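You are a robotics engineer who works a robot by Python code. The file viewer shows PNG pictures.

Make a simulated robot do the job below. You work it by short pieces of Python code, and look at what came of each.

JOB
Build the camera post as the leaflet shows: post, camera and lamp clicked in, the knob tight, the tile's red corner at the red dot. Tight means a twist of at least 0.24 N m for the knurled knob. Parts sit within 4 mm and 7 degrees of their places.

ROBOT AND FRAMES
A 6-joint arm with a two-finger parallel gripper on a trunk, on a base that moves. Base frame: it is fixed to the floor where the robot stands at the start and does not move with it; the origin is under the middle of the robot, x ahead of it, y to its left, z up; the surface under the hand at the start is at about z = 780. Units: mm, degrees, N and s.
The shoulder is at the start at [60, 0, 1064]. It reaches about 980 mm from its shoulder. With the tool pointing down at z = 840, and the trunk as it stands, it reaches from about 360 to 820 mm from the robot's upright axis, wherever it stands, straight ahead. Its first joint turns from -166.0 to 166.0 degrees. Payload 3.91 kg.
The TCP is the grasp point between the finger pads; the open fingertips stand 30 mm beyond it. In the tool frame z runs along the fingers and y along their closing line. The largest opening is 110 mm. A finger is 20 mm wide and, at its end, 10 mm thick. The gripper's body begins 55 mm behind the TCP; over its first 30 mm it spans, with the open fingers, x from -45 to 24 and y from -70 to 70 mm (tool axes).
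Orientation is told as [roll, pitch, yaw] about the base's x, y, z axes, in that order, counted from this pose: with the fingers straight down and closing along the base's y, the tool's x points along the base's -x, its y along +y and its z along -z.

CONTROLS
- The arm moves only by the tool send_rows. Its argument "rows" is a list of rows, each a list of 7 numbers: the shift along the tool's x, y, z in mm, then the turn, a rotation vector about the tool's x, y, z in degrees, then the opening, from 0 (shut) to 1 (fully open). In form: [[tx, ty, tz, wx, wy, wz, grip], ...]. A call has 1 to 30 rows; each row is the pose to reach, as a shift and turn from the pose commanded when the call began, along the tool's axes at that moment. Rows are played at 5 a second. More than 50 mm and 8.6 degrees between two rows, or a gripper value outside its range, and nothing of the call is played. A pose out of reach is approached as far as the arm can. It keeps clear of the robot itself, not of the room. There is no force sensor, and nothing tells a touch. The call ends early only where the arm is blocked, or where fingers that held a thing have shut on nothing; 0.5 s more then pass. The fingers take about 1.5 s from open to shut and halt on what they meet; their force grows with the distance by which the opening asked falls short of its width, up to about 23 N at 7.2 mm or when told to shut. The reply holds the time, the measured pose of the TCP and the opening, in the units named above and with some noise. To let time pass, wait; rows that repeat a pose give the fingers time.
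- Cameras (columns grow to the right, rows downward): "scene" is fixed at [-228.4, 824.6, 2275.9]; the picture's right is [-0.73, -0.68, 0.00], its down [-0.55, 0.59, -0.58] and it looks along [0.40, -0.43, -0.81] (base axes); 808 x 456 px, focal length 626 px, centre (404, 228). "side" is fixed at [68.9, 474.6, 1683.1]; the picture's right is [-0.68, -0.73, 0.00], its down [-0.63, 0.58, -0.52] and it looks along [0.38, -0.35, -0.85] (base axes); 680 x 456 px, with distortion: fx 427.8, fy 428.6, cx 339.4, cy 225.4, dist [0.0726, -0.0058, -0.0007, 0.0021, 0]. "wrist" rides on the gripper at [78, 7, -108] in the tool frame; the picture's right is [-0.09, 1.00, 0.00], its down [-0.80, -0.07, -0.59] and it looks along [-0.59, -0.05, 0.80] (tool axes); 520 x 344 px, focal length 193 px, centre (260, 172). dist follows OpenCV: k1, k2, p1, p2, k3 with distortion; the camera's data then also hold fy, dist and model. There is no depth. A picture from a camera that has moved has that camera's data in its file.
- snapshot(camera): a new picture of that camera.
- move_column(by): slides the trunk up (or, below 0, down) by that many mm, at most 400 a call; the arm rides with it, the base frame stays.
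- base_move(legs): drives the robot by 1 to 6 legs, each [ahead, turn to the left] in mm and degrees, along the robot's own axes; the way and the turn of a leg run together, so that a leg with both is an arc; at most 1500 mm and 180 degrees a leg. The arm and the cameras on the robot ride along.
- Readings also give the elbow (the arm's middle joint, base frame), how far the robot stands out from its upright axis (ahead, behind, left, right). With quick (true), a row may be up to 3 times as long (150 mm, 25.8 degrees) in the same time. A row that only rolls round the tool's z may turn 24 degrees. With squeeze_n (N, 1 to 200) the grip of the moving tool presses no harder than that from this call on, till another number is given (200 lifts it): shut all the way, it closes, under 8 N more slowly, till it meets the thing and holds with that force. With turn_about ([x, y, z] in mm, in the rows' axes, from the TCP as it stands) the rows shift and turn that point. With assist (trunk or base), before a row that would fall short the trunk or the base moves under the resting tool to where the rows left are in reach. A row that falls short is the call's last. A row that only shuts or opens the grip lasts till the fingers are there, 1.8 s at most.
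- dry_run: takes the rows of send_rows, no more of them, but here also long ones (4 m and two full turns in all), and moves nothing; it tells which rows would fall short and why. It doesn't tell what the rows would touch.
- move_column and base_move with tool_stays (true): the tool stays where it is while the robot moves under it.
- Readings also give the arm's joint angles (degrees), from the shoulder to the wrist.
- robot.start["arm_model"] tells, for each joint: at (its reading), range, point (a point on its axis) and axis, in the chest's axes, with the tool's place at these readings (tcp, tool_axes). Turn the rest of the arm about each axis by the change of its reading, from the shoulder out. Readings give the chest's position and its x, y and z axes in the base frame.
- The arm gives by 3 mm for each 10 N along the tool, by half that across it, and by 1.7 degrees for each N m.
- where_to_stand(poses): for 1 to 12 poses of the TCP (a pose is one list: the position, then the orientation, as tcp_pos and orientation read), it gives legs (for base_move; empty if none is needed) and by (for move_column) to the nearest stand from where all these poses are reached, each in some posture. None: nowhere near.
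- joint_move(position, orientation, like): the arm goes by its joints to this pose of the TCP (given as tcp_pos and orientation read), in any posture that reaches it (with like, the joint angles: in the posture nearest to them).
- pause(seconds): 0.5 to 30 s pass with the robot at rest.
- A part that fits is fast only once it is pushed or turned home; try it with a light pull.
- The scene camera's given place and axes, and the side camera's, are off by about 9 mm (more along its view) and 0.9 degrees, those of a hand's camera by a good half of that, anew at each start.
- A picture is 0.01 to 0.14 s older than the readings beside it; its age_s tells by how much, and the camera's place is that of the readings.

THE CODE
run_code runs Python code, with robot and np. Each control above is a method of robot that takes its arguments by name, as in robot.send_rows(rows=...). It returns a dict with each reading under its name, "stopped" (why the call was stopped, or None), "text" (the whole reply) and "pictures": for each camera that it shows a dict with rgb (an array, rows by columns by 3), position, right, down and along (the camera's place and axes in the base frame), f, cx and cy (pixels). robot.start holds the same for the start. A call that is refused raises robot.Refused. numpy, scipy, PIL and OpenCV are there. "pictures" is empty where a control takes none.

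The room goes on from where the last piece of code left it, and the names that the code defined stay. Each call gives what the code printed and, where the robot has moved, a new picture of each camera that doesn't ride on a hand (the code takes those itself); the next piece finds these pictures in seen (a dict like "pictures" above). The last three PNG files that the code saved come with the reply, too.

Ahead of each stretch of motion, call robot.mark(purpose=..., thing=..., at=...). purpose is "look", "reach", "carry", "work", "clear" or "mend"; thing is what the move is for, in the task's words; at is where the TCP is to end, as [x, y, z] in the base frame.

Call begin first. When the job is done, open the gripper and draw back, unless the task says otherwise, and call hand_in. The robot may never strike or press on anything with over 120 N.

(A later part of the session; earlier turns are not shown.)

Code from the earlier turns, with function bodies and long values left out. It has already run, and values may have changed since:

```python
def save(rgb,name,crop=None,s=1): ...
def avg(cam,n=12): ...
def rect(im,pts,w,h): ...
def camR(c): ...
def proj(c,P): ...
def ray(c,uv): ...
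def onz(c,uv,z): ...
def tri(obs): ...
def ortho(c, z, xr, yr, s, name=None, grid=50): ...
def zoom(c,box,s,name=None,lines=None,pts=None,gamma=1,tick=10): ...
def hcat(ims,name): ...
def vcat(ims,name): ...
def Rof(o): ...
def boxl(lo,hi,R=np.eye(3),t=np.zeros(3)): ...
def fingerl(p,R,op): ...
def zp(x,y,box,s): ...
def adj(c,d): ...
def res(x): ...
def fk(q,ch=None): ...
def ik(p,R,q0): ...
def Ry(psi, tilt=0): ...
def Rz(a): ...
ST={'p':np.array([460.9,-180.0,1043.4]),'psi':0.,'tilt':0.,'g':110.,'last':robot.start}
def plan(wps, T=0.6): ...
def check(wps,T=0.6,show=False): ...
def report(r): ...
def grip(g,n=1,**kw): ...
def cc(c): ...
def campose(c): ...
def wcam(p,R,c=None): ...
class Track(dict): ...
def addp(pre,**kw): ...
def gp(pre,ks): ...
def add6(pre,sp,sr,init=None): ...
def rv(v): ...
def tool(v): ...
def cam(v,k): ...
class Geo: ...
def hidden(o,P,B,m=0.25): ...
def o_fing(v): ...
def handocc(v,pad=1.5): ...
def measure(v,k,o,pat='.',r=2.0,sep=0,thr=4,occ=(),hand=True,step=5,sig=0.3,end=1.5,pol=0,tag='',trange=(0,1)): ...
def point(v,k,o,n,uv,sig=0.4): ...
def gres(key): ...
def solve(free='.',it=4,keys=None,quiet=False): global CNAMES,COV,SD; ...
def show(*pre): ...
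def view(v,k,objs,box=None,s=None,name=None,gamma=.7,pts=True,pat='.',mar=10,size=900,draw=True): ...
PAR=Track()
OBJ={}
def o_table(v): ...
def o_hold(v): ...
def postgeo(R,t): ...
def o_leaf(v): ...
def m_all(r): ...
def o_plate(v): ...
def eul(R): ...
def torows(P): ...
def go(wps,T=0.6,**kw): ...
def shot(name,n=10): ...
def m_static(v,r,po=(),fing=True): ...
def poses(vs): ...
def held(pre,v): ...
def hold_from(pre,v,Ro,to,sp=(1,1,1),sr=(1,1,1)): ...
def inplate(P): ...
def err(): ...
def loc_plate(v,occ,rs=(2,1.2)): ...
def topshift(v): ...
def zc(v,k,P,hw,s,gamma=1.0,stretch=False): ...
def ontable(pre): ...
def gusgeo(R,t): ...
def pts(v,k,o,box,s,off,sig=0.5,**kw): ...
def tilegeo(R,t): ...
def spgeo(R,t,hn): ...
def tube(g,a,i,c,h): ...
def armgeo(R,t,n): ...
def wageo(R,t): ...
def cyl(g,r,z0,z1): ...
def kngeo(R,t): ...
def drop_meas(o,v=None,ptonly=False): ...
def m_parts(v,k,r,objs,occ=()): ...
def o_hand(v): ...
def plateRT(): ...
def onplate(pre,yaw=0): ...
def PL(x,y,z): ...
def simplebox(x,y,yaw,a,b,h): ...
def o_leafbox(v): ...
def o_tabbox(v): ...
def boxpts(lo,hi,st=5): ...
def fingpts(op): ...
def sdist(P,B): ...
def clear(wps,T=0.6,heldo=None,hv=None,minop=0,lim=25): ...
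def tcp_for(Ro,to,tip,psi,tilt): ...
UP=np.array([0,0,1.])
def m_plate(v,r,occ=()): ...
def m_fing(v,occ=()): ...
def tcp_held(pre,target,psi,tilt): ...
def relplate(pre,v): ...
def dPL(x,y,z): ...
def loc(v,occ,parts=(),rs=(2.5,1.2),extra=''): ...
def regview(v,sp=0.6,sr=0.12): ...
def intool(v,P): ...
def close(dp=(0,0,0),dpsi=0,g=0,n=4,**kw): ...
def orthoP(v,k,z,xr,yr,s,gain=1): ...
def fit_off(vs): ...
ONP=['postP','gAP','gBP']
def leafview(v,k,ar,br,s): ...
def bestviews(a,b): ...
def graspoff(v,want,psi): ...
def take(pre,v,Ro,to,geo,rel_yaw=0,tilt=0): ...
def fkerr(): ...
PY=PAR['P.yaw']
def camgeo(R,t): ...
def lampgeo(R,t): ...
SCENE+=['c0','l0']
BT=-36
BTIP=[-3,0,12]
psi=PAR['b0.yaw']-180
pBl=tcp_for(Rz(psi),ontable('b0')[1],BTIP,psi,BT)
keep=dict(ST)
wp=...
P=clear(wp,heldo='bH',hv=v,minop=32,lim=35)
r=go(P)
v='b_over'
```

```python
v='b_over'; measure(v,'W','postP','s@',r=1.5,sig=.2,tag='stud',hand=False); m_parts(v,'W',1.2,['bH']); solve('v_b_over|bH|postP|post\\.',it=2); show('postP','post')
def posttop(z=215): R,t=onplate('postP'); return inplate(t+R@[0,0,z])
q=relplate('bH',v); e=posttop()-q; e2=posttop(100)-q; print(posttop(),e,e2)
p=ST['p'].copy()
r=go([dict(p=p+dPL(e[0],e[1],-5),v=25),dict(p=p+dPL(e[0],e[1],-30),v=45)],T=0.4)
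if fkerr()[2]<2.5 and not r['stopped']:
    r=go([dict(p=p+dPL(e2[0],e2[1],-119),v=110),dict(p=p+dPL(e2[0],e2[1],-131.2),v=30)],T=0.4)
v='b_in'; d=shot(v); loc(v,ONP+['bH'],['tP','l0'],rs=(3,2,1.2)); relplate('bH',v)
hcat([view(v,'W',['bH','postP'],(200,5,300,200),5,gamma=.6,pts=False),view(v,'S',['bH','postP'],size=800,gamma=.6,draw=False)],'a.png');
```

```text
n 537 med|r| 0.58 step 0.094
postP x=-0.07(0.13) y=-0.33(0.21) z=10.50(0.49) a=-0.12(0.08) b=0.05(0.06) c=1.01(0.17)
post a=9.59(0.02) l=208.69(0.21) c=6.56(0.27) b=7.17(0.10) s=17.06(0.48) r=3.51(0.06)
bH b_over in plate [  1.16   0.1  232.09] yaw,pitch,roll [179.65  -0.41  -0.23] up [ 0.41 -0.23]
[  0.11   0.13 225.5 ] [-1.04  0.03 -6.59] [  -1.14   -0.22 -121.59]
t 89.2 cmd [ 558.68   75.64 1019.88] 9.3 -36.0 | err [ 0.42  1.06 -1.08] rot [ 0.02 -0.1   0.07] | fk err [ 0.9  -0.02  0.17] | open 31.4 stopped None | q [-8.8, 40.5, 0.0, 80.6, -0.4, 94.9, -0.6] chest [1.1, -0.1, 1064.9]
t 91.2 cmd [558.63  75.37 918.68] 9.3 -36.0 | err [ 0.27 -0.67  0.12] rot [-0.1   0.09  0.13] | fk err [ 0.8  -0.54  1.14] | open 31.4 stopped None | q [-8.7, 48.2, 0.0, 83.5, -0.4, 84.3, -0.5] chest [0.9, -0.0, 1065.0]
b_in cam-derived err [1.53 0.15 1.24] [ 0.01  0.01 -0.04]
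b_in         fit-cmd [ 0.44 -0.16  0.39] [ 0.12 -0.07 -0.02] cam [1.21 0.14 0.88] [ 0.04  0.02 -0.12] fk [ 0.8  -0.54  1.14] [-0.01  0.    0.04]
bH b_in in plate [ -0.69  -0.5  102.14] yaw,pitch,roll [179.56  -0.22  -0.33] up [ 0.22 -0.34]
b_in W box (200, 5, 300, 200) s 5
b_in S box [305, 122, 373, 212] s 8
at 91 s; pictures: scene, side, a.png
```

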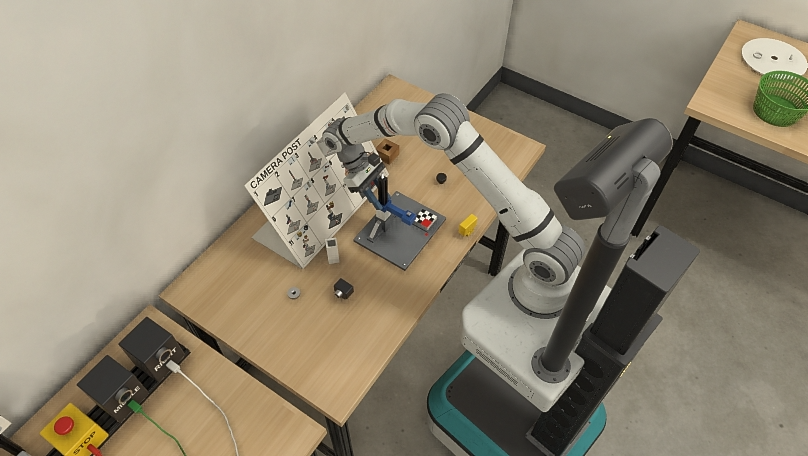

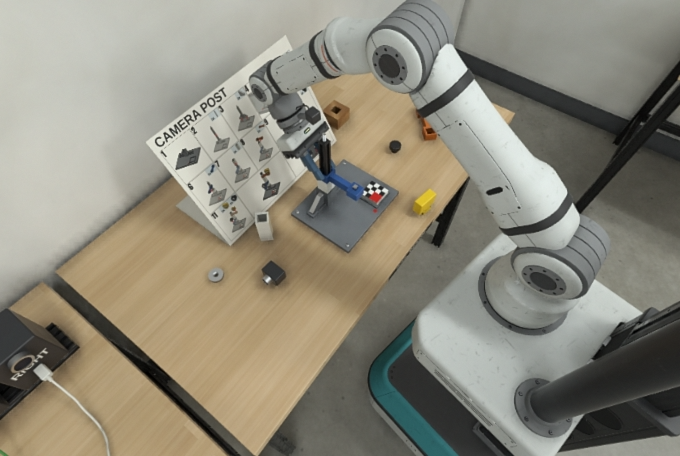

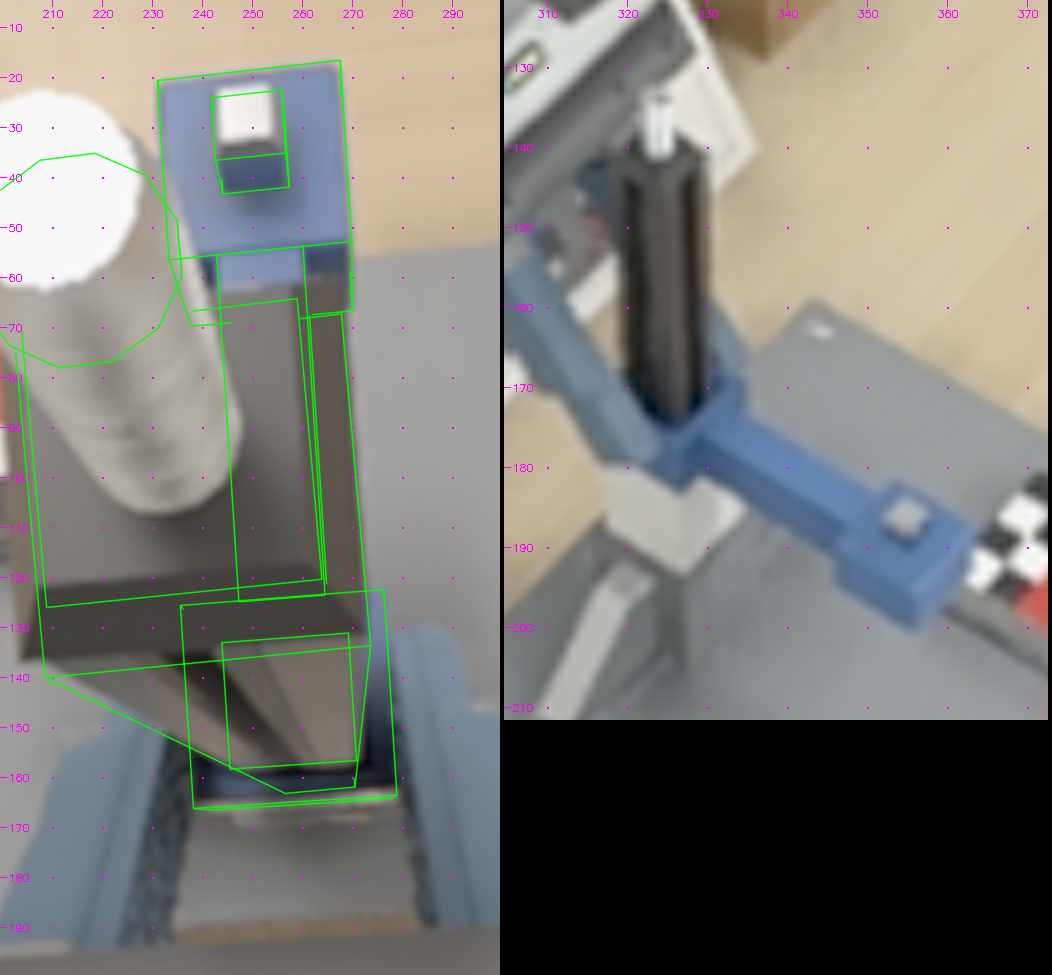

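```python
addp('bP',x=(0,.5),y=(0,.5),z=(102,1),a=(0,.7),b=(0,1.5),c=(0,1.5)); OBJ['bP']=lambda v:armgeo(*onplate('bP',180),'blu'); SCENE.append('bP'); ONP.append('bP')
pc=ST['p']+dPL(45,0,60)
robot.mark(purpose='clear',thing='blue arm',at=[float(x) for x in pc])
r=grip(52)
P=clear([dict(p=pc,v=140)],T=0.4,lim=40); r=go(P); v='b_rel'; d=shot(v)
loc(v,ONP,['tP','l0']); m_parts(v,'W',2,['bP'],occ=['postP']); m_parts(v,'S',1.5,['bP'],occ=['postP']); solve('bP|v_b_rel',it=2); show('bP')
psi=PAR['s2.yaw']; pL=tcp_for(Rz(psi),ontable('s2')[1],[0,0,54],psi,0)
wp=[dict(p=ST['p']+dPL(0,70,0),psi=0,tilt=-28,v=170),dict(p=pL+UP*62,psi=psi,tilt=0),dict(p=pL,v=90)]
P=clear(wp,lim=40)
```

```text
t 92.0 cmd [558.63  75.37 918.68] 9.3 -36.0 | err [-0.93 -1.97 -1.88] rot [-0.1   0.09  0.13] | fk err [ 0.04 -0.86 -0.01] | open 51.6 stopped None | q [-8.7, 48.2, 0.0, 83.7, -0.4, 84.1, -0.5] chest [0.9, -0.2, 1064.9]
5 rows; q min [-8.83 48.26  0.   69.8  -0.3  85.35 -0.44] max [-8.8  49.69  0.   82.39 -0.29 96.51 -0.41] end [-8.83 49.69  0.   69.8  -0.29 96.51 -0.44] max step [0.01 0.55 0.   4.51 0.01 4.03 0.01]
{'hand-postP': (18.4, 1), 'fing-postP': (15.9, 1), 'fing-s1P': (12.8, 1), 'fing-bP': (9.6, 2)}
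t 93.4 cmd [603.03  82.67 978.68] 9.3 -36.0 | err [-0.13  0.03 -1.18] rot [-0.1   0.09  0.13] | fk err [0.25 0.98 1.08] | open 51.6 stopped None | q [-8.9, 49.6, 0.0, 70.0, -0.3, 96.4, -0.5] chest [0.9, -0.2, 1064.9]
b_rel cam-derived err [0.99 1.71 1.03] [ 0.12 -0.    0.01]
b_rel        fit-cmd [ 0.26  1.07 -0.03] [ 0.07  0.03 -0.01] cam [ 0.68  1.77 -0.44] [ 0.22 -0.01 -0.09] fk [0.25 0.98 1.08] [0.02 0.01 0.12]
n 140 med|r| 0.42 step 0.263
bP x=0.06(0.19) y=-0.02(0.25) z=102.73(0.50) a=-0.13(0.56) b=-1.60(0.32) c=-0.22(0.17)
15 rows; q min [-25.95  37.7    0.    70.31   0.01  40.08   0.5 ] max [-9.17 49.32  0.   96.5   9.33 95.74 62.39] end [-25.95  43.42   0.    96.5    0.01  40.08  62.39] max step [2.45 2.07 0.   4.01 2.95 7.32 9.51]
{'fing-postP': (21.9, 3), 'fing-s2': (10.9, 15), 'fing-leaf_': (36.7, 15)}
at 93 s; pictures: scene, side
```

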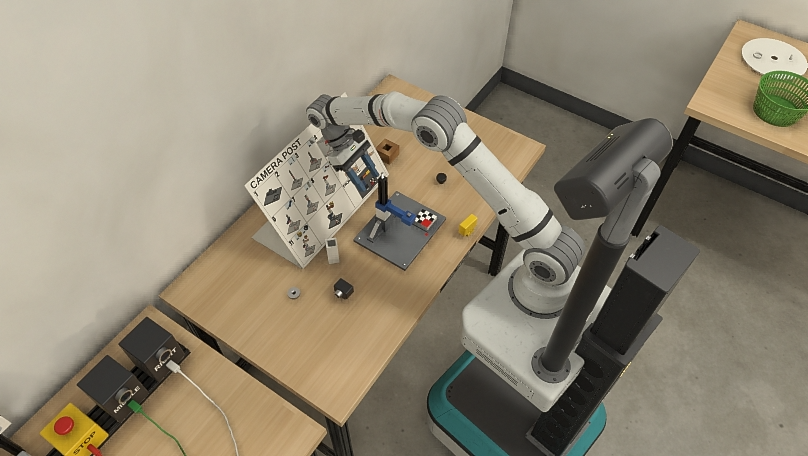

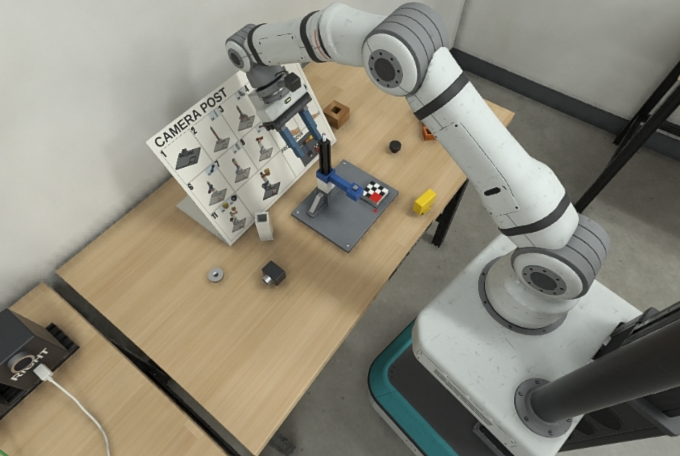

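```python
robot.mark(purpose='reach',thing='long spacer',at=[float(x) for x in pL])
r=go(P); v='s2_at'; d=shot(v)
loc(v,ONP+['s2'],['s2','w0'],rs=(3,2,1.2)); e,dy=graspoff(v,pL,psi)
a=view(v,'W',['s2'],(150,50,370,200),3.5)
if abs((Ry(psi).T@e)[1])<1.5 and abs(dy)<2:
    r=grip(0,n=2); v='s2_grip'; d=shot(v); loc(v,ONP+['s2'],['w0'])
    take('s2H',v,*ontable('s2'),lambda R,t:spgeo(R,t,'h2'),0,0); SCENE.remove('s2')
    hcat([a,view(v,'W',['s2H'],(150,50,370,200),3.5)],'a.png')
    wp=[dict(p=ST['p']+[-3,-10,90],v=150),dict(p=tcp_held('s2H',PL(5,55,266),PY,0),psi=PY,v=180),dict(p=tcp_held('s2H',PL(0,0,270),PY,0),v=110),dict(p=tcp_held('s2H',PL(0,0,233),PY,0),v=50)]
    P=clear(wp,heldo='s2H',hv=v,minop=30,lim=35)
else: hcat([a],'a.png')
```

```text
t 96.8 cmd [571.88 248.5  864.62] -36.5 0.0 | err [-0.18 -1.1  -2.22] rot [0.04 0.22 0.25] | fk err [-0.76 -0.37 -1.  ] | open 51.6 stopped None | q [-25.9, 43.5, 0.0, 96.8, 0.2, 39.9, 61.9] chest [1.0, -0.1, 1064.9]
s2_at cam-derived err [-0.21  0.06 -1.05] [0.08 0.14 0.22]
s2_at        fit-cmd [-0.41 -0.35 -1.7 ] [0.05 0.17 0.15] cam [-1.15 -0.44 -2.03] [0.14 0.05 0.15] fk [-0.76 -0.37 -1.  ] [0.02 0.23 0.29]
grasp offset [0.41 0.35 1.7 ] dyaw -0.15
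s2_at W box (150, 50, 370, 200) s 3.5
t 97.7 cmd [571.88 248.5  864.62] -36.5 0.0 | err [-0.98 -1.1  -1.22] rot [-0.04  0.28  0.25] | fk err [-0.88 -0.42 -0.54] | open 29.2 stopped None | q [-25.9, 43.5, 0.0, 96.7, 0.2, 40.1, 61.9] chest [0.8, -0.2, 1064.9]
s2_grip cam-derived err [-0.33  0.07 -0.3 ] [0.01 0.23 0.23]
s2_grip      fit-cmd [-0.41 -0.41 -0.53] [0.07 0.15 0.15] cam [-1.4  -0.31 -0.43] [0.05 0.14 0.17] fk [-0.88 -0.42 -0.54] [-0.02  0.33  0.29]
s2H x=-0.39(0.24) y=0.26(0.19) z=83.50(0.36) a=0.08(0.17) b=-0.10(0.16) c=-0.07(0.31)
origin [571.72 248.16 780.59]
s2_grip W box (150, 50, 370, 200) s 3.5
19 rows; q min [-25.91  14.24   0.    96.56   0.01  40.53  -0.67] max [ -8.66  42.9    0.   101.74   0.01  67.71  62.35] end [ -8.66  15.65   0.   101.74   0.01  62.61  -0.67] max step [2.21 3.41 0.   0.93 0.   3.18 9.1 ]
{'held-leaf_': (25.4, 1), 'held-table_': (2.1, 1), 'held-postP': (7.3, 17)}
at 98 s; pictures: scene, side, a.png
```

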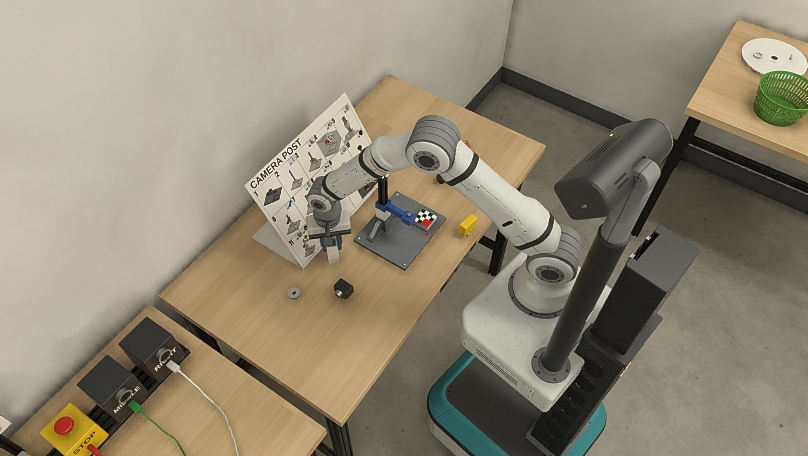

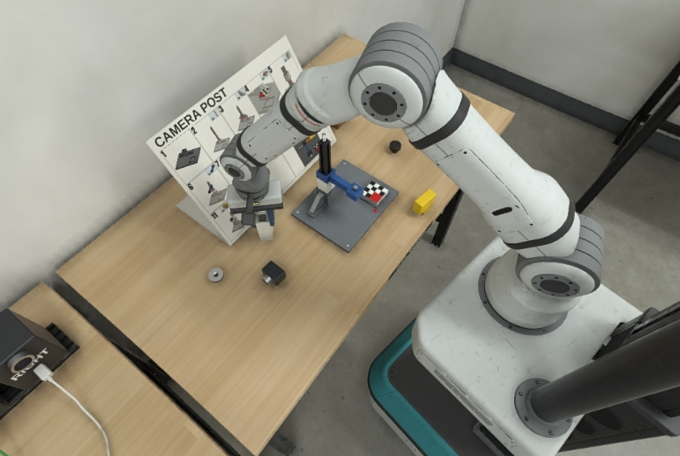

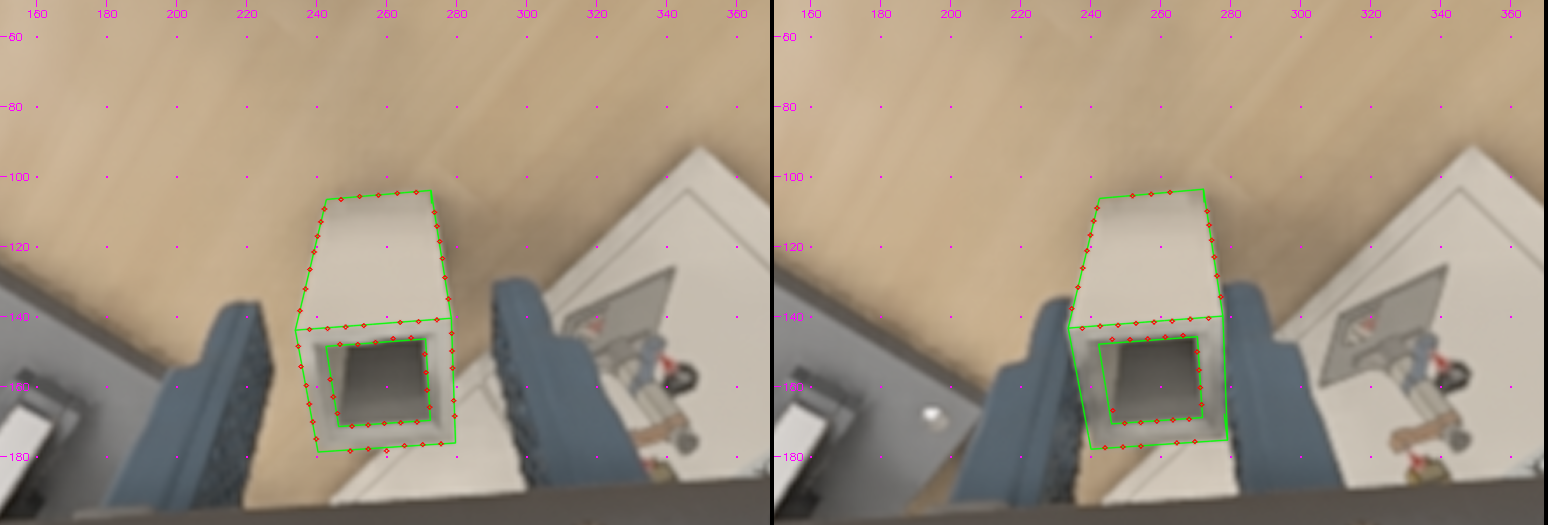

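```python
robot.mark(purpose='carry',thing='long spacer',at=[float(x) for x in tcp_held('s2H',PL(0,0,124),PY,0)])
r=go(P); v='s2_over'; d=shot(v)
loc(v,ONP+['s2H'],['tP','c0','o0','k0','w0','gAP','gBP'],rs=(3,2,1.2)); m_parts(v,'W',1.2,['s2H']); 
for k in 'SC': measure(v,k,'s2H','bv|bb',r=1.5,thr=12,sig=.5)
solve('v_s2_over|s2H',it=2); q=relplate('s2H',v); e=posttop()-q; e2=posttop(130)-q; print(e,e2)
hcat([view(v,'W',['s2H','postP'],(215,50,300,190),6,gamma=.6,pts=False),view(v,'S',['s2H','postP'],size=800,gamma=.6)],'a.png');
```

```text
t 101.8 cmd [ 544.4    73.13 1097.12] 9.3 0.0 | err [-0.4  -1.13 -1.32] rot [-0.31  0.05 -0.03] | fk err [-0.16 -0.01  0.06] | open 29.2 stopped None | q [-8.7, 15.6, 0.0, 102.0, -0.2, 62.5, -0.5] chest [0.9, -0.2, 1064.9]
s2_over cam-derived err [0.47 0.86 0.13] [-0.1   0.02 -0.12]
s2_over      fit-cmd [ 0.08  0.23 -0.12] [-0.14  0.03 -0.14] cam [-0.03  1.18 -0.31] [ 0.   -0.02 -0.21] fk [-0.16 -0.01  0.06] [-0.2   0.07 -0.04]
n 386 med|r| 0.36 step 0.025
s2H s2_over in plate [ -0.22   0.13 232.98] yaw,pitch,roll [-0.16  0.05  0.03] up [ 0.05 -0.03]
[ 0.33  0.   -7.48] [  0.26  -0.18 -92.48]
s2_over W box (215, 50, 300, 190) s 6
s2_over S box [300, 90, 343, 212] s 6
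at 102 s; pictures: scene, side, a.png
```

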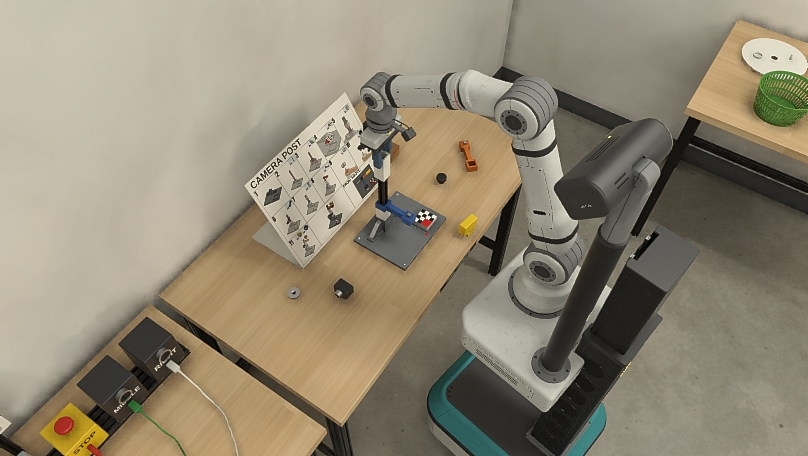

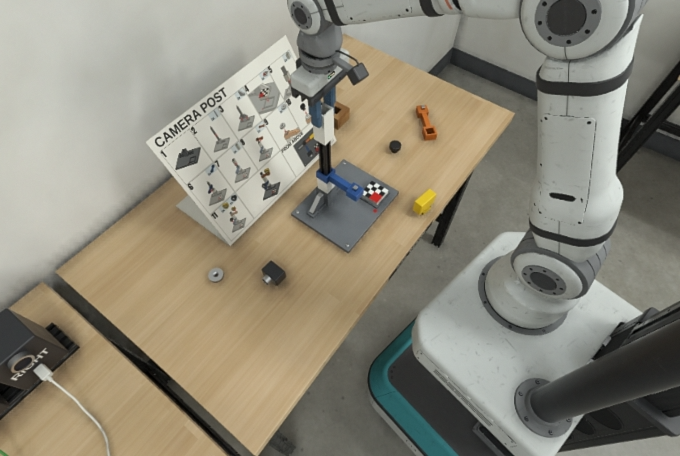

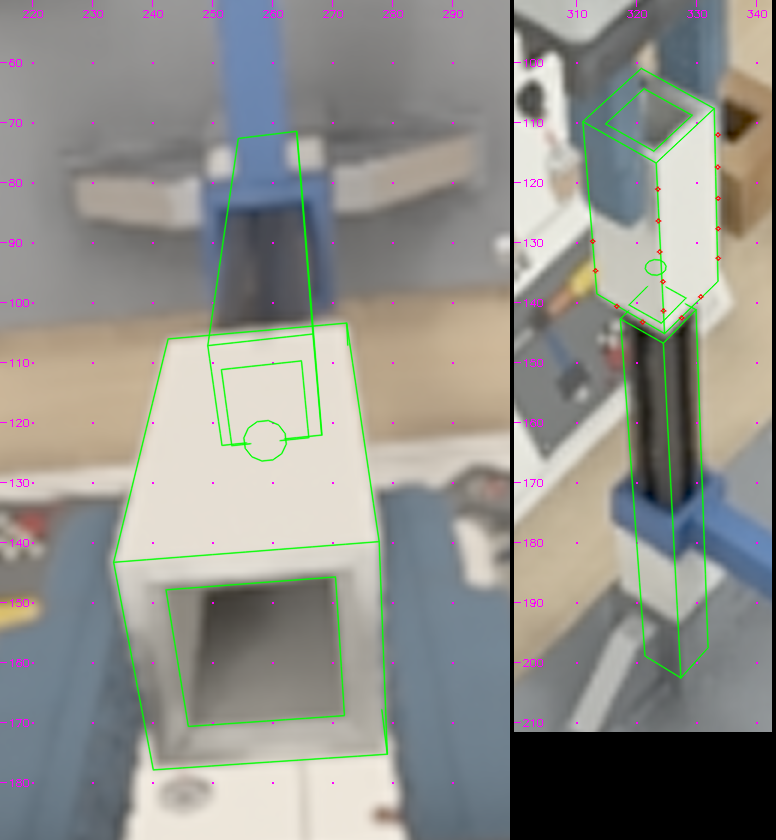

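```python
p=ST['p'].copy()
r=go([dict(p=p+dPL(e[0],e[1],-30),v=45)],T=0.4)
if fkerr()[2]<2.5 and not r['stopped']:
    r=go([dict(p=p+dPL(e2[0],e2[1],-98),v=110),dict(p=p+dPL(e2[0],e2[1],-110.5),v=30)],T=0.4)
v='s2_in'; d=shot(v); loc(v,ONP+['s2H'],['tP','c0','o0','k0','w0'],rs=(3,2,1.2)); q=relplate('s2H',v)
hcat([view(v,'W',['s2H','postP'],(200,50,320,200),6,gamma=.6,pts=False),view(v,'S',['bP','postP'],size=800,gamma=.6,draw=False)],'a.png');
```

```text
t 103.4 cmd [ 544.72   73.18 1067.12] 9.3 0.0 | err [-1.22 -0.08 -1.72] rot [-0.31  0.05 -0.03] | fk err [0.08 0.07 0.43] | open 29.2 stopped None | q [-8.7, 17.4, 0.0, 104.4, -0.2, 58.3, -0.4] chest [0.8, -0.2, 1064.9]
t 105.3 cmd [544.68  72.99 986.62] 9.3 0.0 | err [-0.28 -0.59  1.38] rot [-0.23  0.16 -0.03] | fk err [-1.43 -0.97  0.17] | open 29.2 stopped None | q [-8.5, 23.5, 0.0, 109.4, -0.1, 47.4, -0.6] chest [-1.1, -0.1, 1064.1]
s2_in cam-derived err [-0.44 -0.17  0.49] [-0.02  0.19 -0.17]
s2_in        fit-cmd [ 0.17 -0.06  1.16] [-0.04  0.12 -0.15] cam [-0.25  0.02  0.53] [ 0.09  0.1  -0.18] fk [-1.43 -0.97  0.17] [-0.12  0.29 -0.16]
s2H s2_in in plate [ -0.    -0.2  123.78] yaw,pitch,roll [-0.16  0.12  0.15] up [ 0.12 -0.15]
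s2_in W box (200, 50, 320, 200) s 6
s2_in S box [305, 122, 373, 212] s 8
at 105 s; pictures: scene, side, a.png
```

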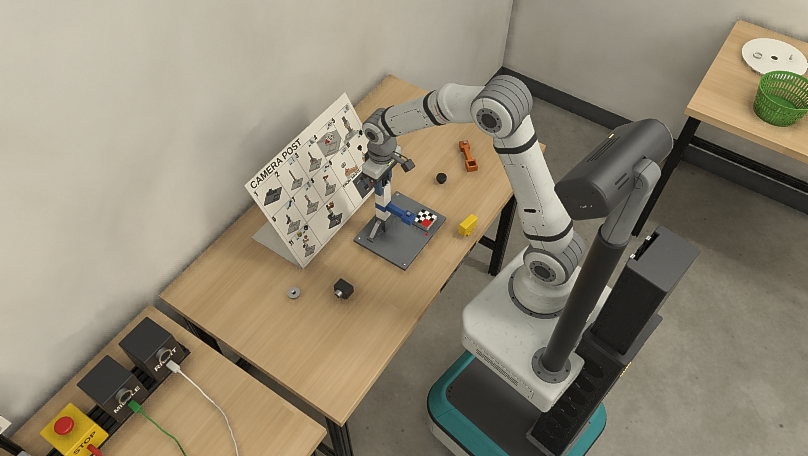

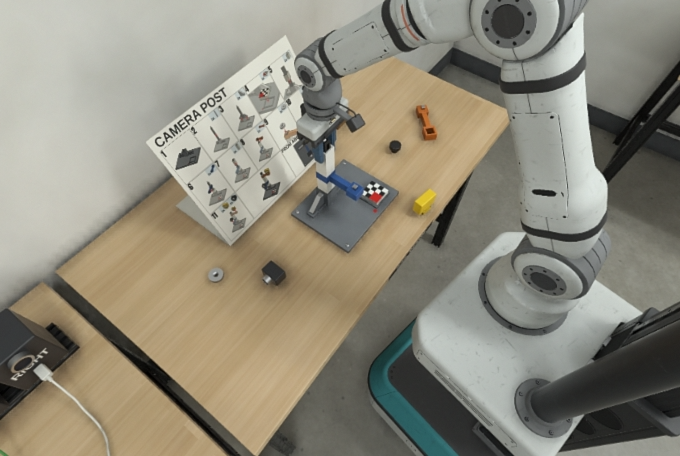

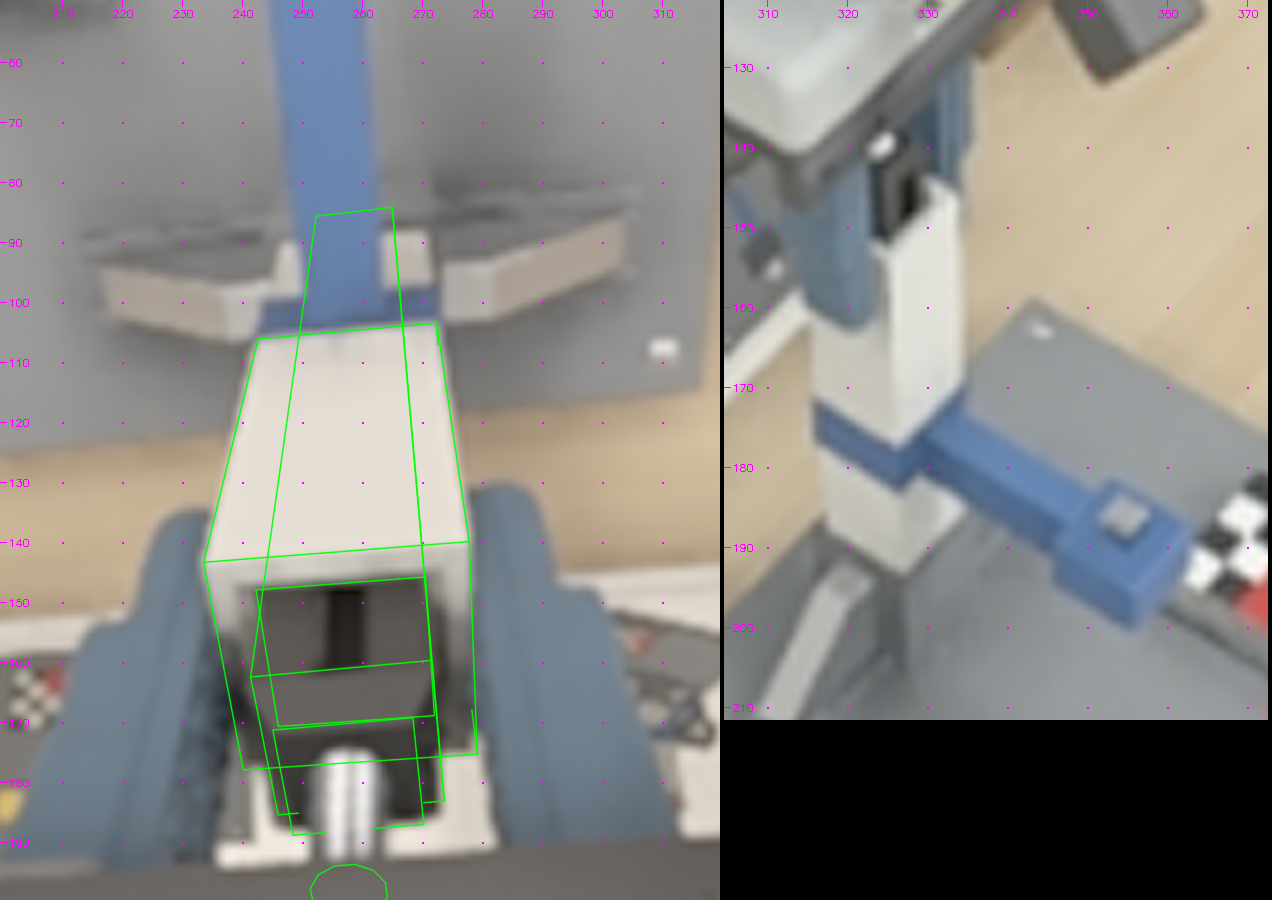

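```python
addp('s2P',x=(0,.5),y=(0,.5),z=(123.7,1),a=(0,.3),b=(0,.3),c=(0,1.5)); OBJ['s2P']=lambda v:spgeo(*onplate('s2P',0),'h2'); SCENE.append('s2P'); ONP.append('s2P')
pc=ST['p']+dPL(-48,0,22)
robot.mark(purpose='clear',thing='long spacer',at=[float(x) for x in pc])
r=grip(52)
P=clear([dict(p=pc,v=140)],T=0.4,lim=40); r=go(P); v='s2_rel'; d=shot(v)
loc(v,ONP,['tP','c0','o0','k0','w0'])
psi=PAR['o0.yaw']; pO=tcp_for(Rz(psi),ontable('o0')[1],[2,0,5],psi,0)
wp=[dict(p=ST['p']+dPL(-12,-70,-5),v=190),dict(p=pO+UP*55,psi=psi),dict(p=pO,v=80)]
P=clear(wp,lim=40)
robot.mark(purpose='reach',thing='orange arm',at=[float(x) for x in pO])
r=go(P); v='o_at'; d=shot(v)
loc(v,ONP,['o0','k0'],rs=(3,2,1.2)); e,dy=graspoff(v,pO,psi)
view(v,'W',['o0'],(150,50,370,200),5,'a.png');
```

```text
t 106.3 cmd [544.68  72.99 986.62] 9.3 0.0 | err [ 0.52 -0.69 -1.52] rot [-0.23  0.16 -0.03] | fk err [-0.01 -0.94 -0.89] | open 52.1 stopped None | q [-8.5, 23.6, 0.0, 109.4, -0.1, 47.3, -0.7] chest [0.1, -0.1, 1063.9]
4 rows; q min [ -8.63  15.91   0.   110.48   0.01  46.93  -0.77] max [ -8.57  22.49   0.   117.06   0.01  47.03  -0.7 ] end [ -8.57  15.91   0.   117.06   0.01  47.03  -0.77] max step [0.03 2.82 0.   2.89 0.   0.1  0.03]
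{'hand-postP': (19.1, 1), 'fing-postP': (15.7, 1), 'fing-s2P': (10.4, 1)}
t 107.6 cmd [ 497.32   65.21 1008.62] 9.3 0.0 | err [-0.22 -0.61  0.38] rot [-0.23  0.16 -0.03] | fk err [-0.89 -0.23 -0.73] | open 52.1 stopped None | q [-8.5, 16.0, 0.0, 117.1, -0.1, 47.2, -0.7] chest [-0.1, -0.0, 1063.9]
s2_rel cam-derived err [-0.34  0.4  -0.08] [-0.08  0.19 -0.11]
s2_rel       fit-cmd [ 0.69 -0.09  0.31] [-0.04  0.09 -0.16] cam [-1.18  0.27  0.62] [-0.04  0.09 -0.16] fk [-0.89 -0.23 -0.73] [-0.12  0.29 -0.06]
17 rows; q min [ -7.79  15.7    0.   103.61   0.    31.05  -8.57] max [ 32.23  45.34   0.   118.57   0.01  46.92   2.78] end [ 32.23  45.34   0.   103.61   0.    31.05   2.78] max step [4.51 3.25 0.   2.94 0.   1.83 2.88]
{'fing-postP': (30.8, 2), 'fing-s2P': (24.4, 1), 'hand-postP': (36.7, 3), 'fing-o0': (9.9, 15), 'fing-table_': (5.0, 17)}
t 111.2 cmd [ 511.71 -285.58  815.62] -35.0 0.0 | err [ 0.39 -1.12  0.98] rot [0.28 0.05 0.12] | fk err [ 0.04 -1.99  0.84] | open 52.1 stopped None | q [32.5, 45.4, 0.0, 103.3, 0.2, 31.4, 2.3] chest [0.1, -0.2, 1063.9]
o_at cam-derived err [ 0.59 -0.94  1.04] [ 0.23 -0.12 -0.01]
o_at         fit-cmd [ 0.33 -0.88  1.3 ] [ 0.14 -0.11  0.09] cam [-1.19  0.02  0.86] [ 0.31 -0.27 -0.07] fk [ 0.04 -1.99  0.84] [0.14 0.03 0.04]
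grasp offset [-0.33  0.88 -1.3 ] dyaw -0.09
o_at W box (150, 50, 370, 200) s 5
at 111 s; pictures: scene, side, a.png
```

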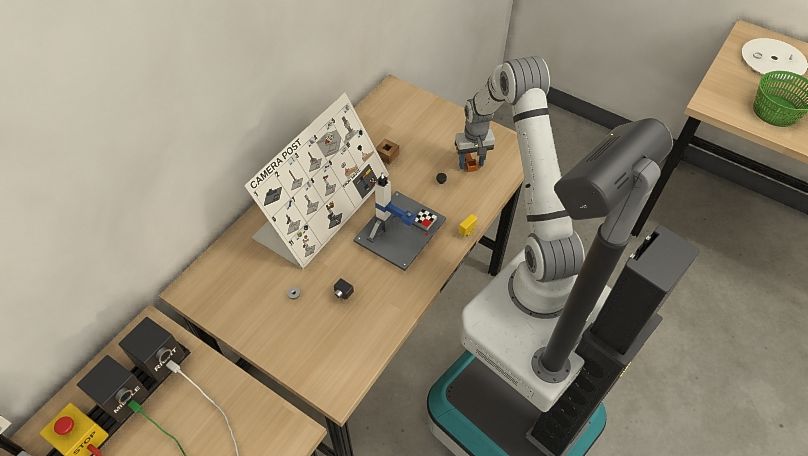

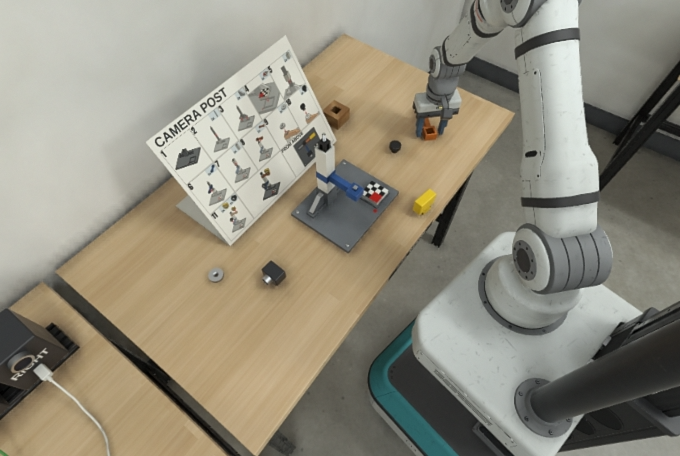

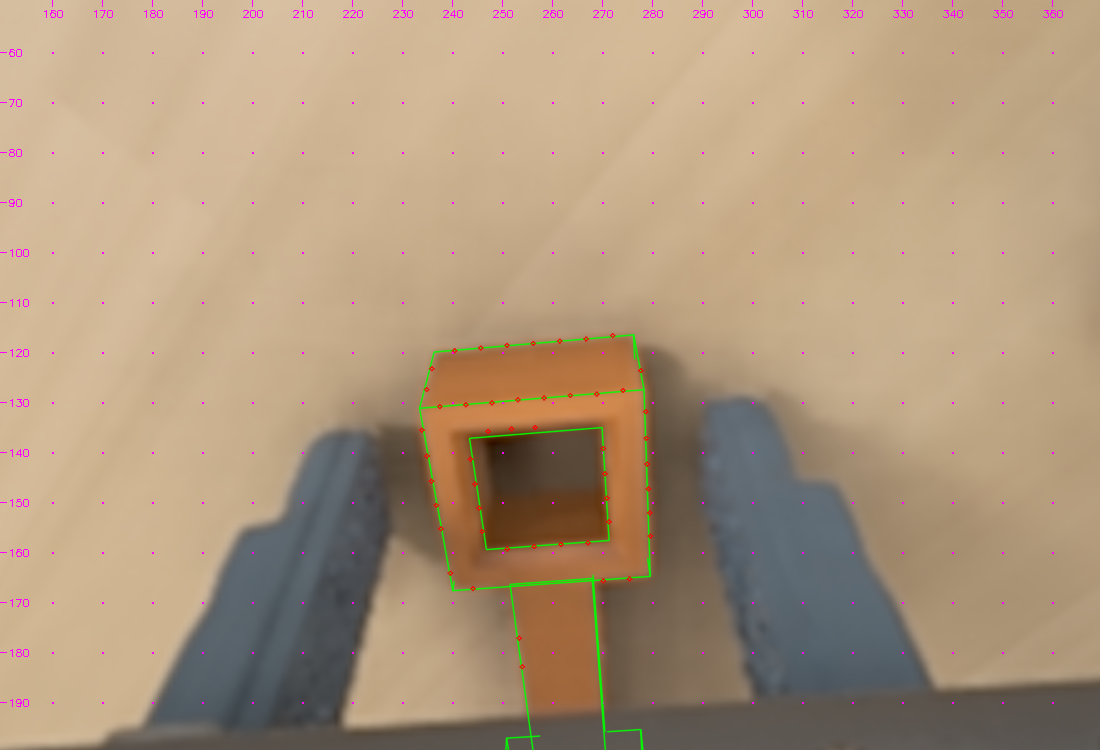

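```python
r=grip(0,n=2); v='o_grip'; d=shot(v)
loc(v,ONP+['o0'],['k0'])
take('oH',v,*ontable('o0'),lambda R,t:armgeo(R,t,'ora'),0,0); SCENE.remove('o0')
assert 29<r['opening']<34
wp=[dict(p=ST['p']+[0,5,50],v=130),dict(p=tcp_held('oH',PL(-8,-55,266),PY-90,0),psi=PY-90,v=180),dict(p=tcp_held('oH',PL(0,0,270),PY-90,0),v=110),dict(p=tcp_held('oH',PL(0,0,233),PY-90,0),v=50)]
P=clear(wp,heldo='oH',hv=v,minop=32,lim=35)
robot.mark(purpose='carry',thing='orange arm',at=[float(x) for x in tcp_held('oH',PL(0,0,203.5),PY-90,0)])
r=go(P); v='o_over'; d=shot(v)
loc(v,ONP+['oH'],['tP','k0','l0','gAP','s2P'],rs=(3,2,1.2)); m_parts(v,'W',1.2,['oH']); solve('v_o_over|oH|s2P',it=2); q=relplate('oH',v); e=posttop()-q; print(e)
hcat([view(v,'W',['oH','postP'],(215,55,300,190),6,gamma=.6,pts=False),view(v,'S',['oH','postP'],size=800,gamma=.6)],'a.png');
```

```text
t 112.4 cmd [ 511.71 -285.58  815.62] -35.0 0.0 | err [ 0.49 -0.72  0.68] rot [0.28 0.05 0.12] | fk err [ 0.08 -0.87 -0.1 ] | open 31.6 stopped None | q [32.4, 45.5, 0.0, 103.3, 0.2, 31.4, 2.3] chest [-0.0, -0.1, 1063.9]
o_grip cam-derived err [0.63 0.03 0.34] [ 0.25 -0.08  0.04]
o_grip       fit-cmd [ 0.44 -0.13  0.75] [ 0.1  -0.14  0.1 ] cam [-1.09  0.39  0.58] [ 0.3  -0.27 -0.07] fk [ 0.08 -0.87 -0.1 ] [0.2  0.12 0.14]
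oH x=2.61(0.21) y=0.19(0.14) z=35.60(0.41) a=0.08(0.36) b=-0.13(0.32) c=0.11(0.25)
origin [ 510.2  -284.    780.77]
22 rows; q min [ -8.39  16.02   0.   103.22   0.    31.44   2.82] max [ 32.19  44.83   0.   110.65   0.01  60.61  89.05] end [ -8.39  18.57   0.   105.64   0.01  55.79  89.05] max step [3.36 3.11 0.   1.74 0.   2.92 7.68]
{'fing-table_': (6.5, 1), 'held-table_': (0.8, 1), 'held-postP': (7.2, 20), 'fing-postP': (13.2, 22), 'held-s2P': (29.7, 22)}
t 117.1 cmd [ 544.98   70.84 1049.22] -80.7 0.0 | err [ 0.92  1.16 -0.72] rot [-0.31  0.05  0.27] | fk err [-0.06  1.28 -0.72] | open 31.6 stopped None | q [-8.6, 18.7, 0.0, 105.6, -0.4, 55.9, 89.3] chest [0.1, -0.0, 1063.9]
o_over cam-derived err [ 0.8   1.63 -0.18] [-0.39  0.03  0.12]
o_over       fit-cmd [1.19 2.08 0.63] [-0.42  0.04 -0.06] cam [0.71 0.76 0.25] [-0.42 -0.08  0.04] fk [-0.06  1.28 -0.72] [-0.36  0.15  0.19]
n 234 med|r| 0.66 step 0.05
oH o_over in plate [  1.55   1.46 233.9 ] yaw,pitch,roll [-89.96  -0.14  -0.1 ] up [0.1  0.14]
[-1.43 -1.33 -8.4 ]
o_over W box (215, 55, 300, 190) s 6
o_over S box [300, 89, 366, 212] s 6
at 117 s; pictures: scene, side, a.png
```

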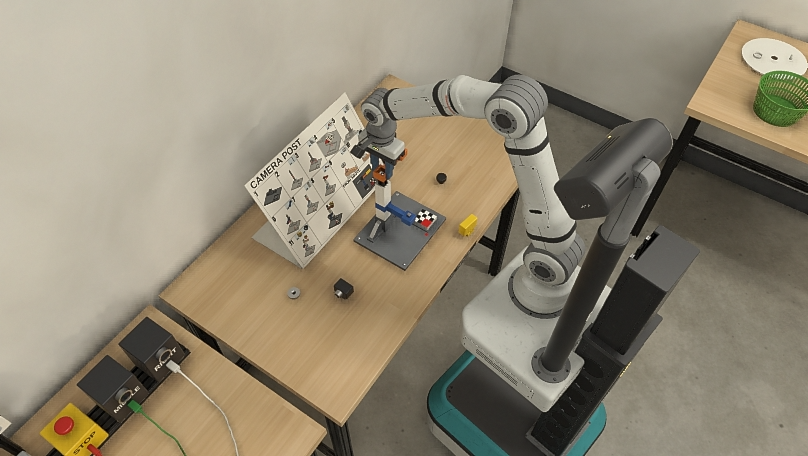

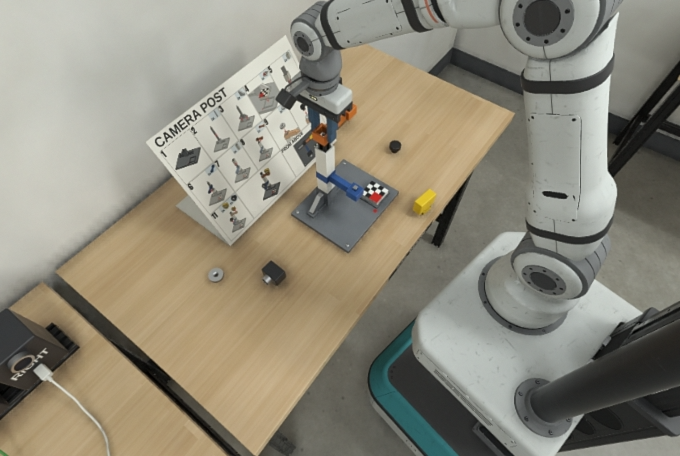

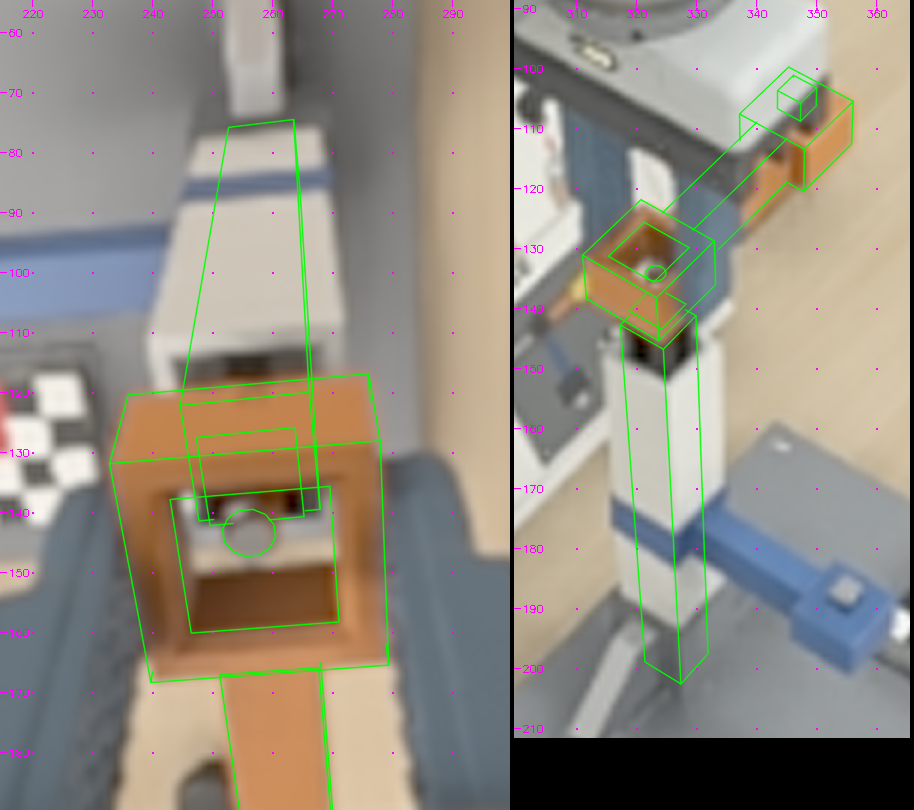

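```python
p=ST['p'].copy()
r=go([dict(p=p+dPL(e[0],e[1],-5),v=20),dict(p=p+dPL(e[0],e[1],-31.3),v=30)],T=0.4)
v='o_in'; d=shot(v); loc(v,ONP+['oH'],['tP','k0','l0','gAP','s2P'],rs=(3,2,1.2)); q=relplate('oH',v)
hcat([view(v,'W',['oH','postP'],(215,80,300,190),8,gamma=.6,pts=False),view(v,'S',['oH','postP'],size=800,gamma=.6,draw=False)],'a.png');
```

```text
t 118.8 cmd [ 543.78   69.3  1017.92] -80.7 0.0 | err [0.12 0.6  2.28] rot [-0.16 -0.23 -0.03] | fk err [0.05 0.25 2.19] | open 31.6 stopped None | q [-8.2, 20.4, 0.0, 108.1, -0.1, 51.2, 88.9] chest [-0.1, 0.1, 1064.0]
o_in cam-derived err [0.6  1.01 2.18] [-0.06 -0.38 -0.04]
o_in         fit-cmd [0.92 1.17 3.14] [ 0.08 -0.34 -0.15] cam [-0.59  1.13  1.62] [-0.08 -0.45 -0.12] fk [0.05 0.25 2.19] [-0.04 -0.31  0.03]
oH o_in in plate [ -0.13  -0.07 205.  ] yaw,pitch,roll [-90.05   0.2    0.39] up [-0.39 -0.2 ]
o_in W box (215, 80, 300, 190) s 8
o_in S box [302, 99, 366, 212] s 7
at 119 s; pictures: scene, side, a.png
```

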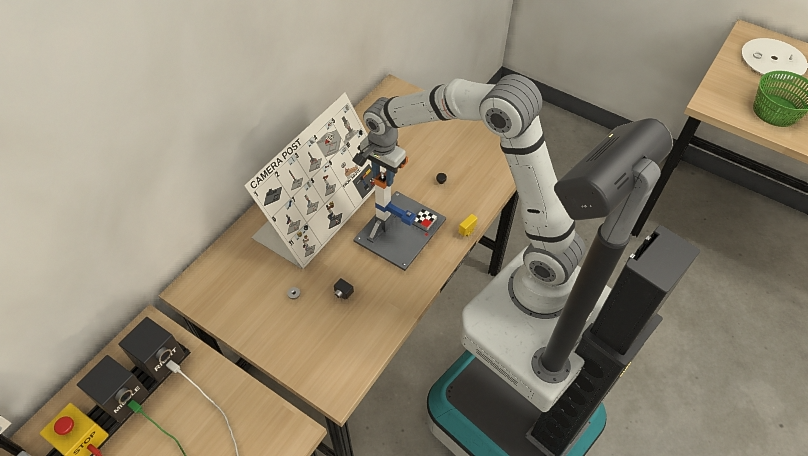

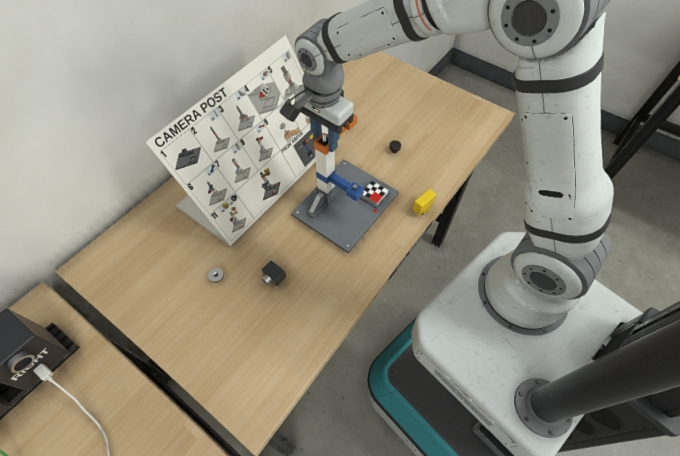

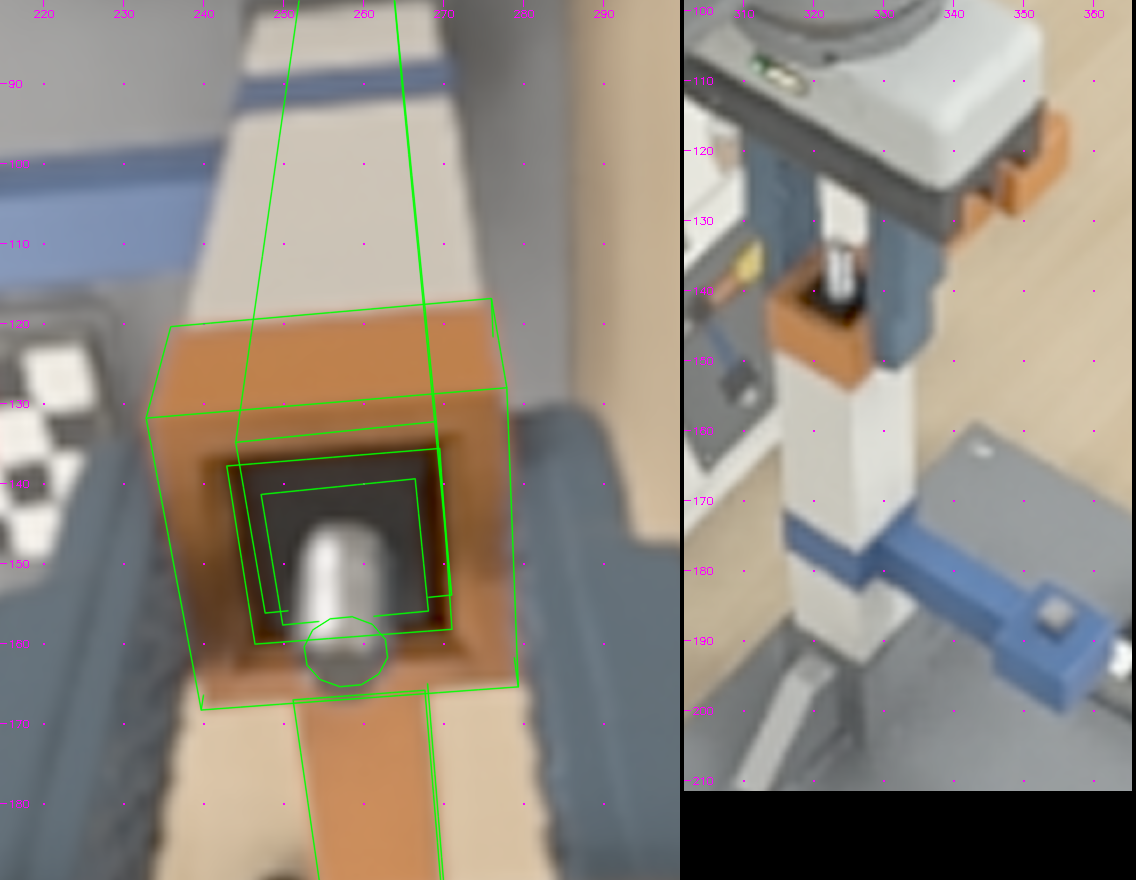

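```python
addp('oP',x=(0,.5),y=(0,.5),z=(204,1),a=(0,1.5),b=(0,.7),c=(0,1.5)); OBJ['oP']=lambda v:armgeo(*onplate('oP',-90),'ora'); SCENE.append('oP'); ONP.append('oP')
pc=ST['p']+dPL(0,22,48)
robot.mark(purpose='clear',thing='orange arm',at=[float(x) for x in pc])
r=grip(54)
P=clear([dict(p=pc,v=140)],T=0.4,lim=40); r=go(P); v='o_rel'; d=shot(v)
loc(v,ONP,['tP','k0','l0','s2P','gAP']); 
for r_ in(2,1.2): m_parts(v,'W',r_,['oP'],occ=['postP']); m_parts(v,'S',1.2,['oP'],occ=['postP']); solve('oP|v_o_rel',it=2)
show('oP'); a=view(v,'W',['oP','postP'],(225,95,295,190),8,gamma=.6,draw=False)
psi=ST['psi']; pW=tcp_for(Rz(psi),ontable('w0')[1],[0,0,1.3],psi,0)
wp=[dict(p=ST['p']+dPL(0,70,0),v=190),dict(p=pW+UP*60+[-5,0,0]),dict(p=pW+UP*5,v=80)]
P=clear(wp,lim=40); hcat([a],'a.png');
```

```text
t 119.7 cmd [ 543.78   69.3  1017.92] -80.7 0.0 | err [-1.68 -0.1  -0.82] rot [-0.31  0.05  0.07] | fk err [-1.31 -0.16 -0.71] | open 54.5 stopped None | q [-8.3, 20.6, 0.0, 108.3, -0.4, 51.2, 89.1] chest [0.1, -0.1, 1063.9]
4 rows; q min [-10.81  17.31   0.   104.61   0.01  52.16  89.22] max [ -8.56  20.2    0.   107.64   0.01  58.08  91.47] end [-10.81  17.31   0.   104.61   0.01  58.08  91.47] max step [0.96 1.32 0.   1.34 0.   2.54 0.96]
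{'fing-postP': (15.5, 1), 'fing-s2P': (11.4, 1), 'fing-oP': (9.3, 2)}
t 120.9 cmd [ 540.21   91.01 1065.92] -80.7 0.0 | err [-1.61 -0.01  0.48] rot [-0.41  0.03  0.07] | fk err [-0.72  0.09  0.01] | open 54.5 stopped None | q [-10.9, 17.2, 0.0, 104.8, -0.4, 58.0, 91.8] chest [-0.0, -0.0, 1063.9]
o_rel cam-derived err [-0.17  0.81  0.04] [-0.44 -0.14 -0.08]
o_rel        fit-cmd [-0.2   0.9   0.59] [-0.37 -0.14 -0.14] cam [-1.44  0.86 -0.48] [-0.54 -0.21 -0.15] fk [-0.72  0.09  0.01] [-0.34 -0.06 -0.02]
n 163 med|r| 0.63 step 0.31
n 162 med|r| 0.6 step 0.004
oP x=-0.19(0.22) y=-0.08(0.29) z=204.13(0.43) a=2.06(0.42) b=-0.06(0.55) c=-0.10(0.23)
o_rel W box (225, 95, 295, 190) s 8
17 rows; q min [-38.57  17.33   0.    77.64   0.01  45.81  92.19] max [-11.52  56.56   0.   104.58   0.01  58.15 119.23] end [-38.41  56.56   0.    77.64   0.01  45.81 119.07] max step [3.5  4.26 0.   4.15 0.   1.88 3.5 ]
{'fing-postP': (27.1, 1), 'fing-oP': (30.7, 1), 'fing-w0': (10.0, 16), 'fing-table_': (6.3, 17)}
at 121 s; pictures: scene, side, a.png
```

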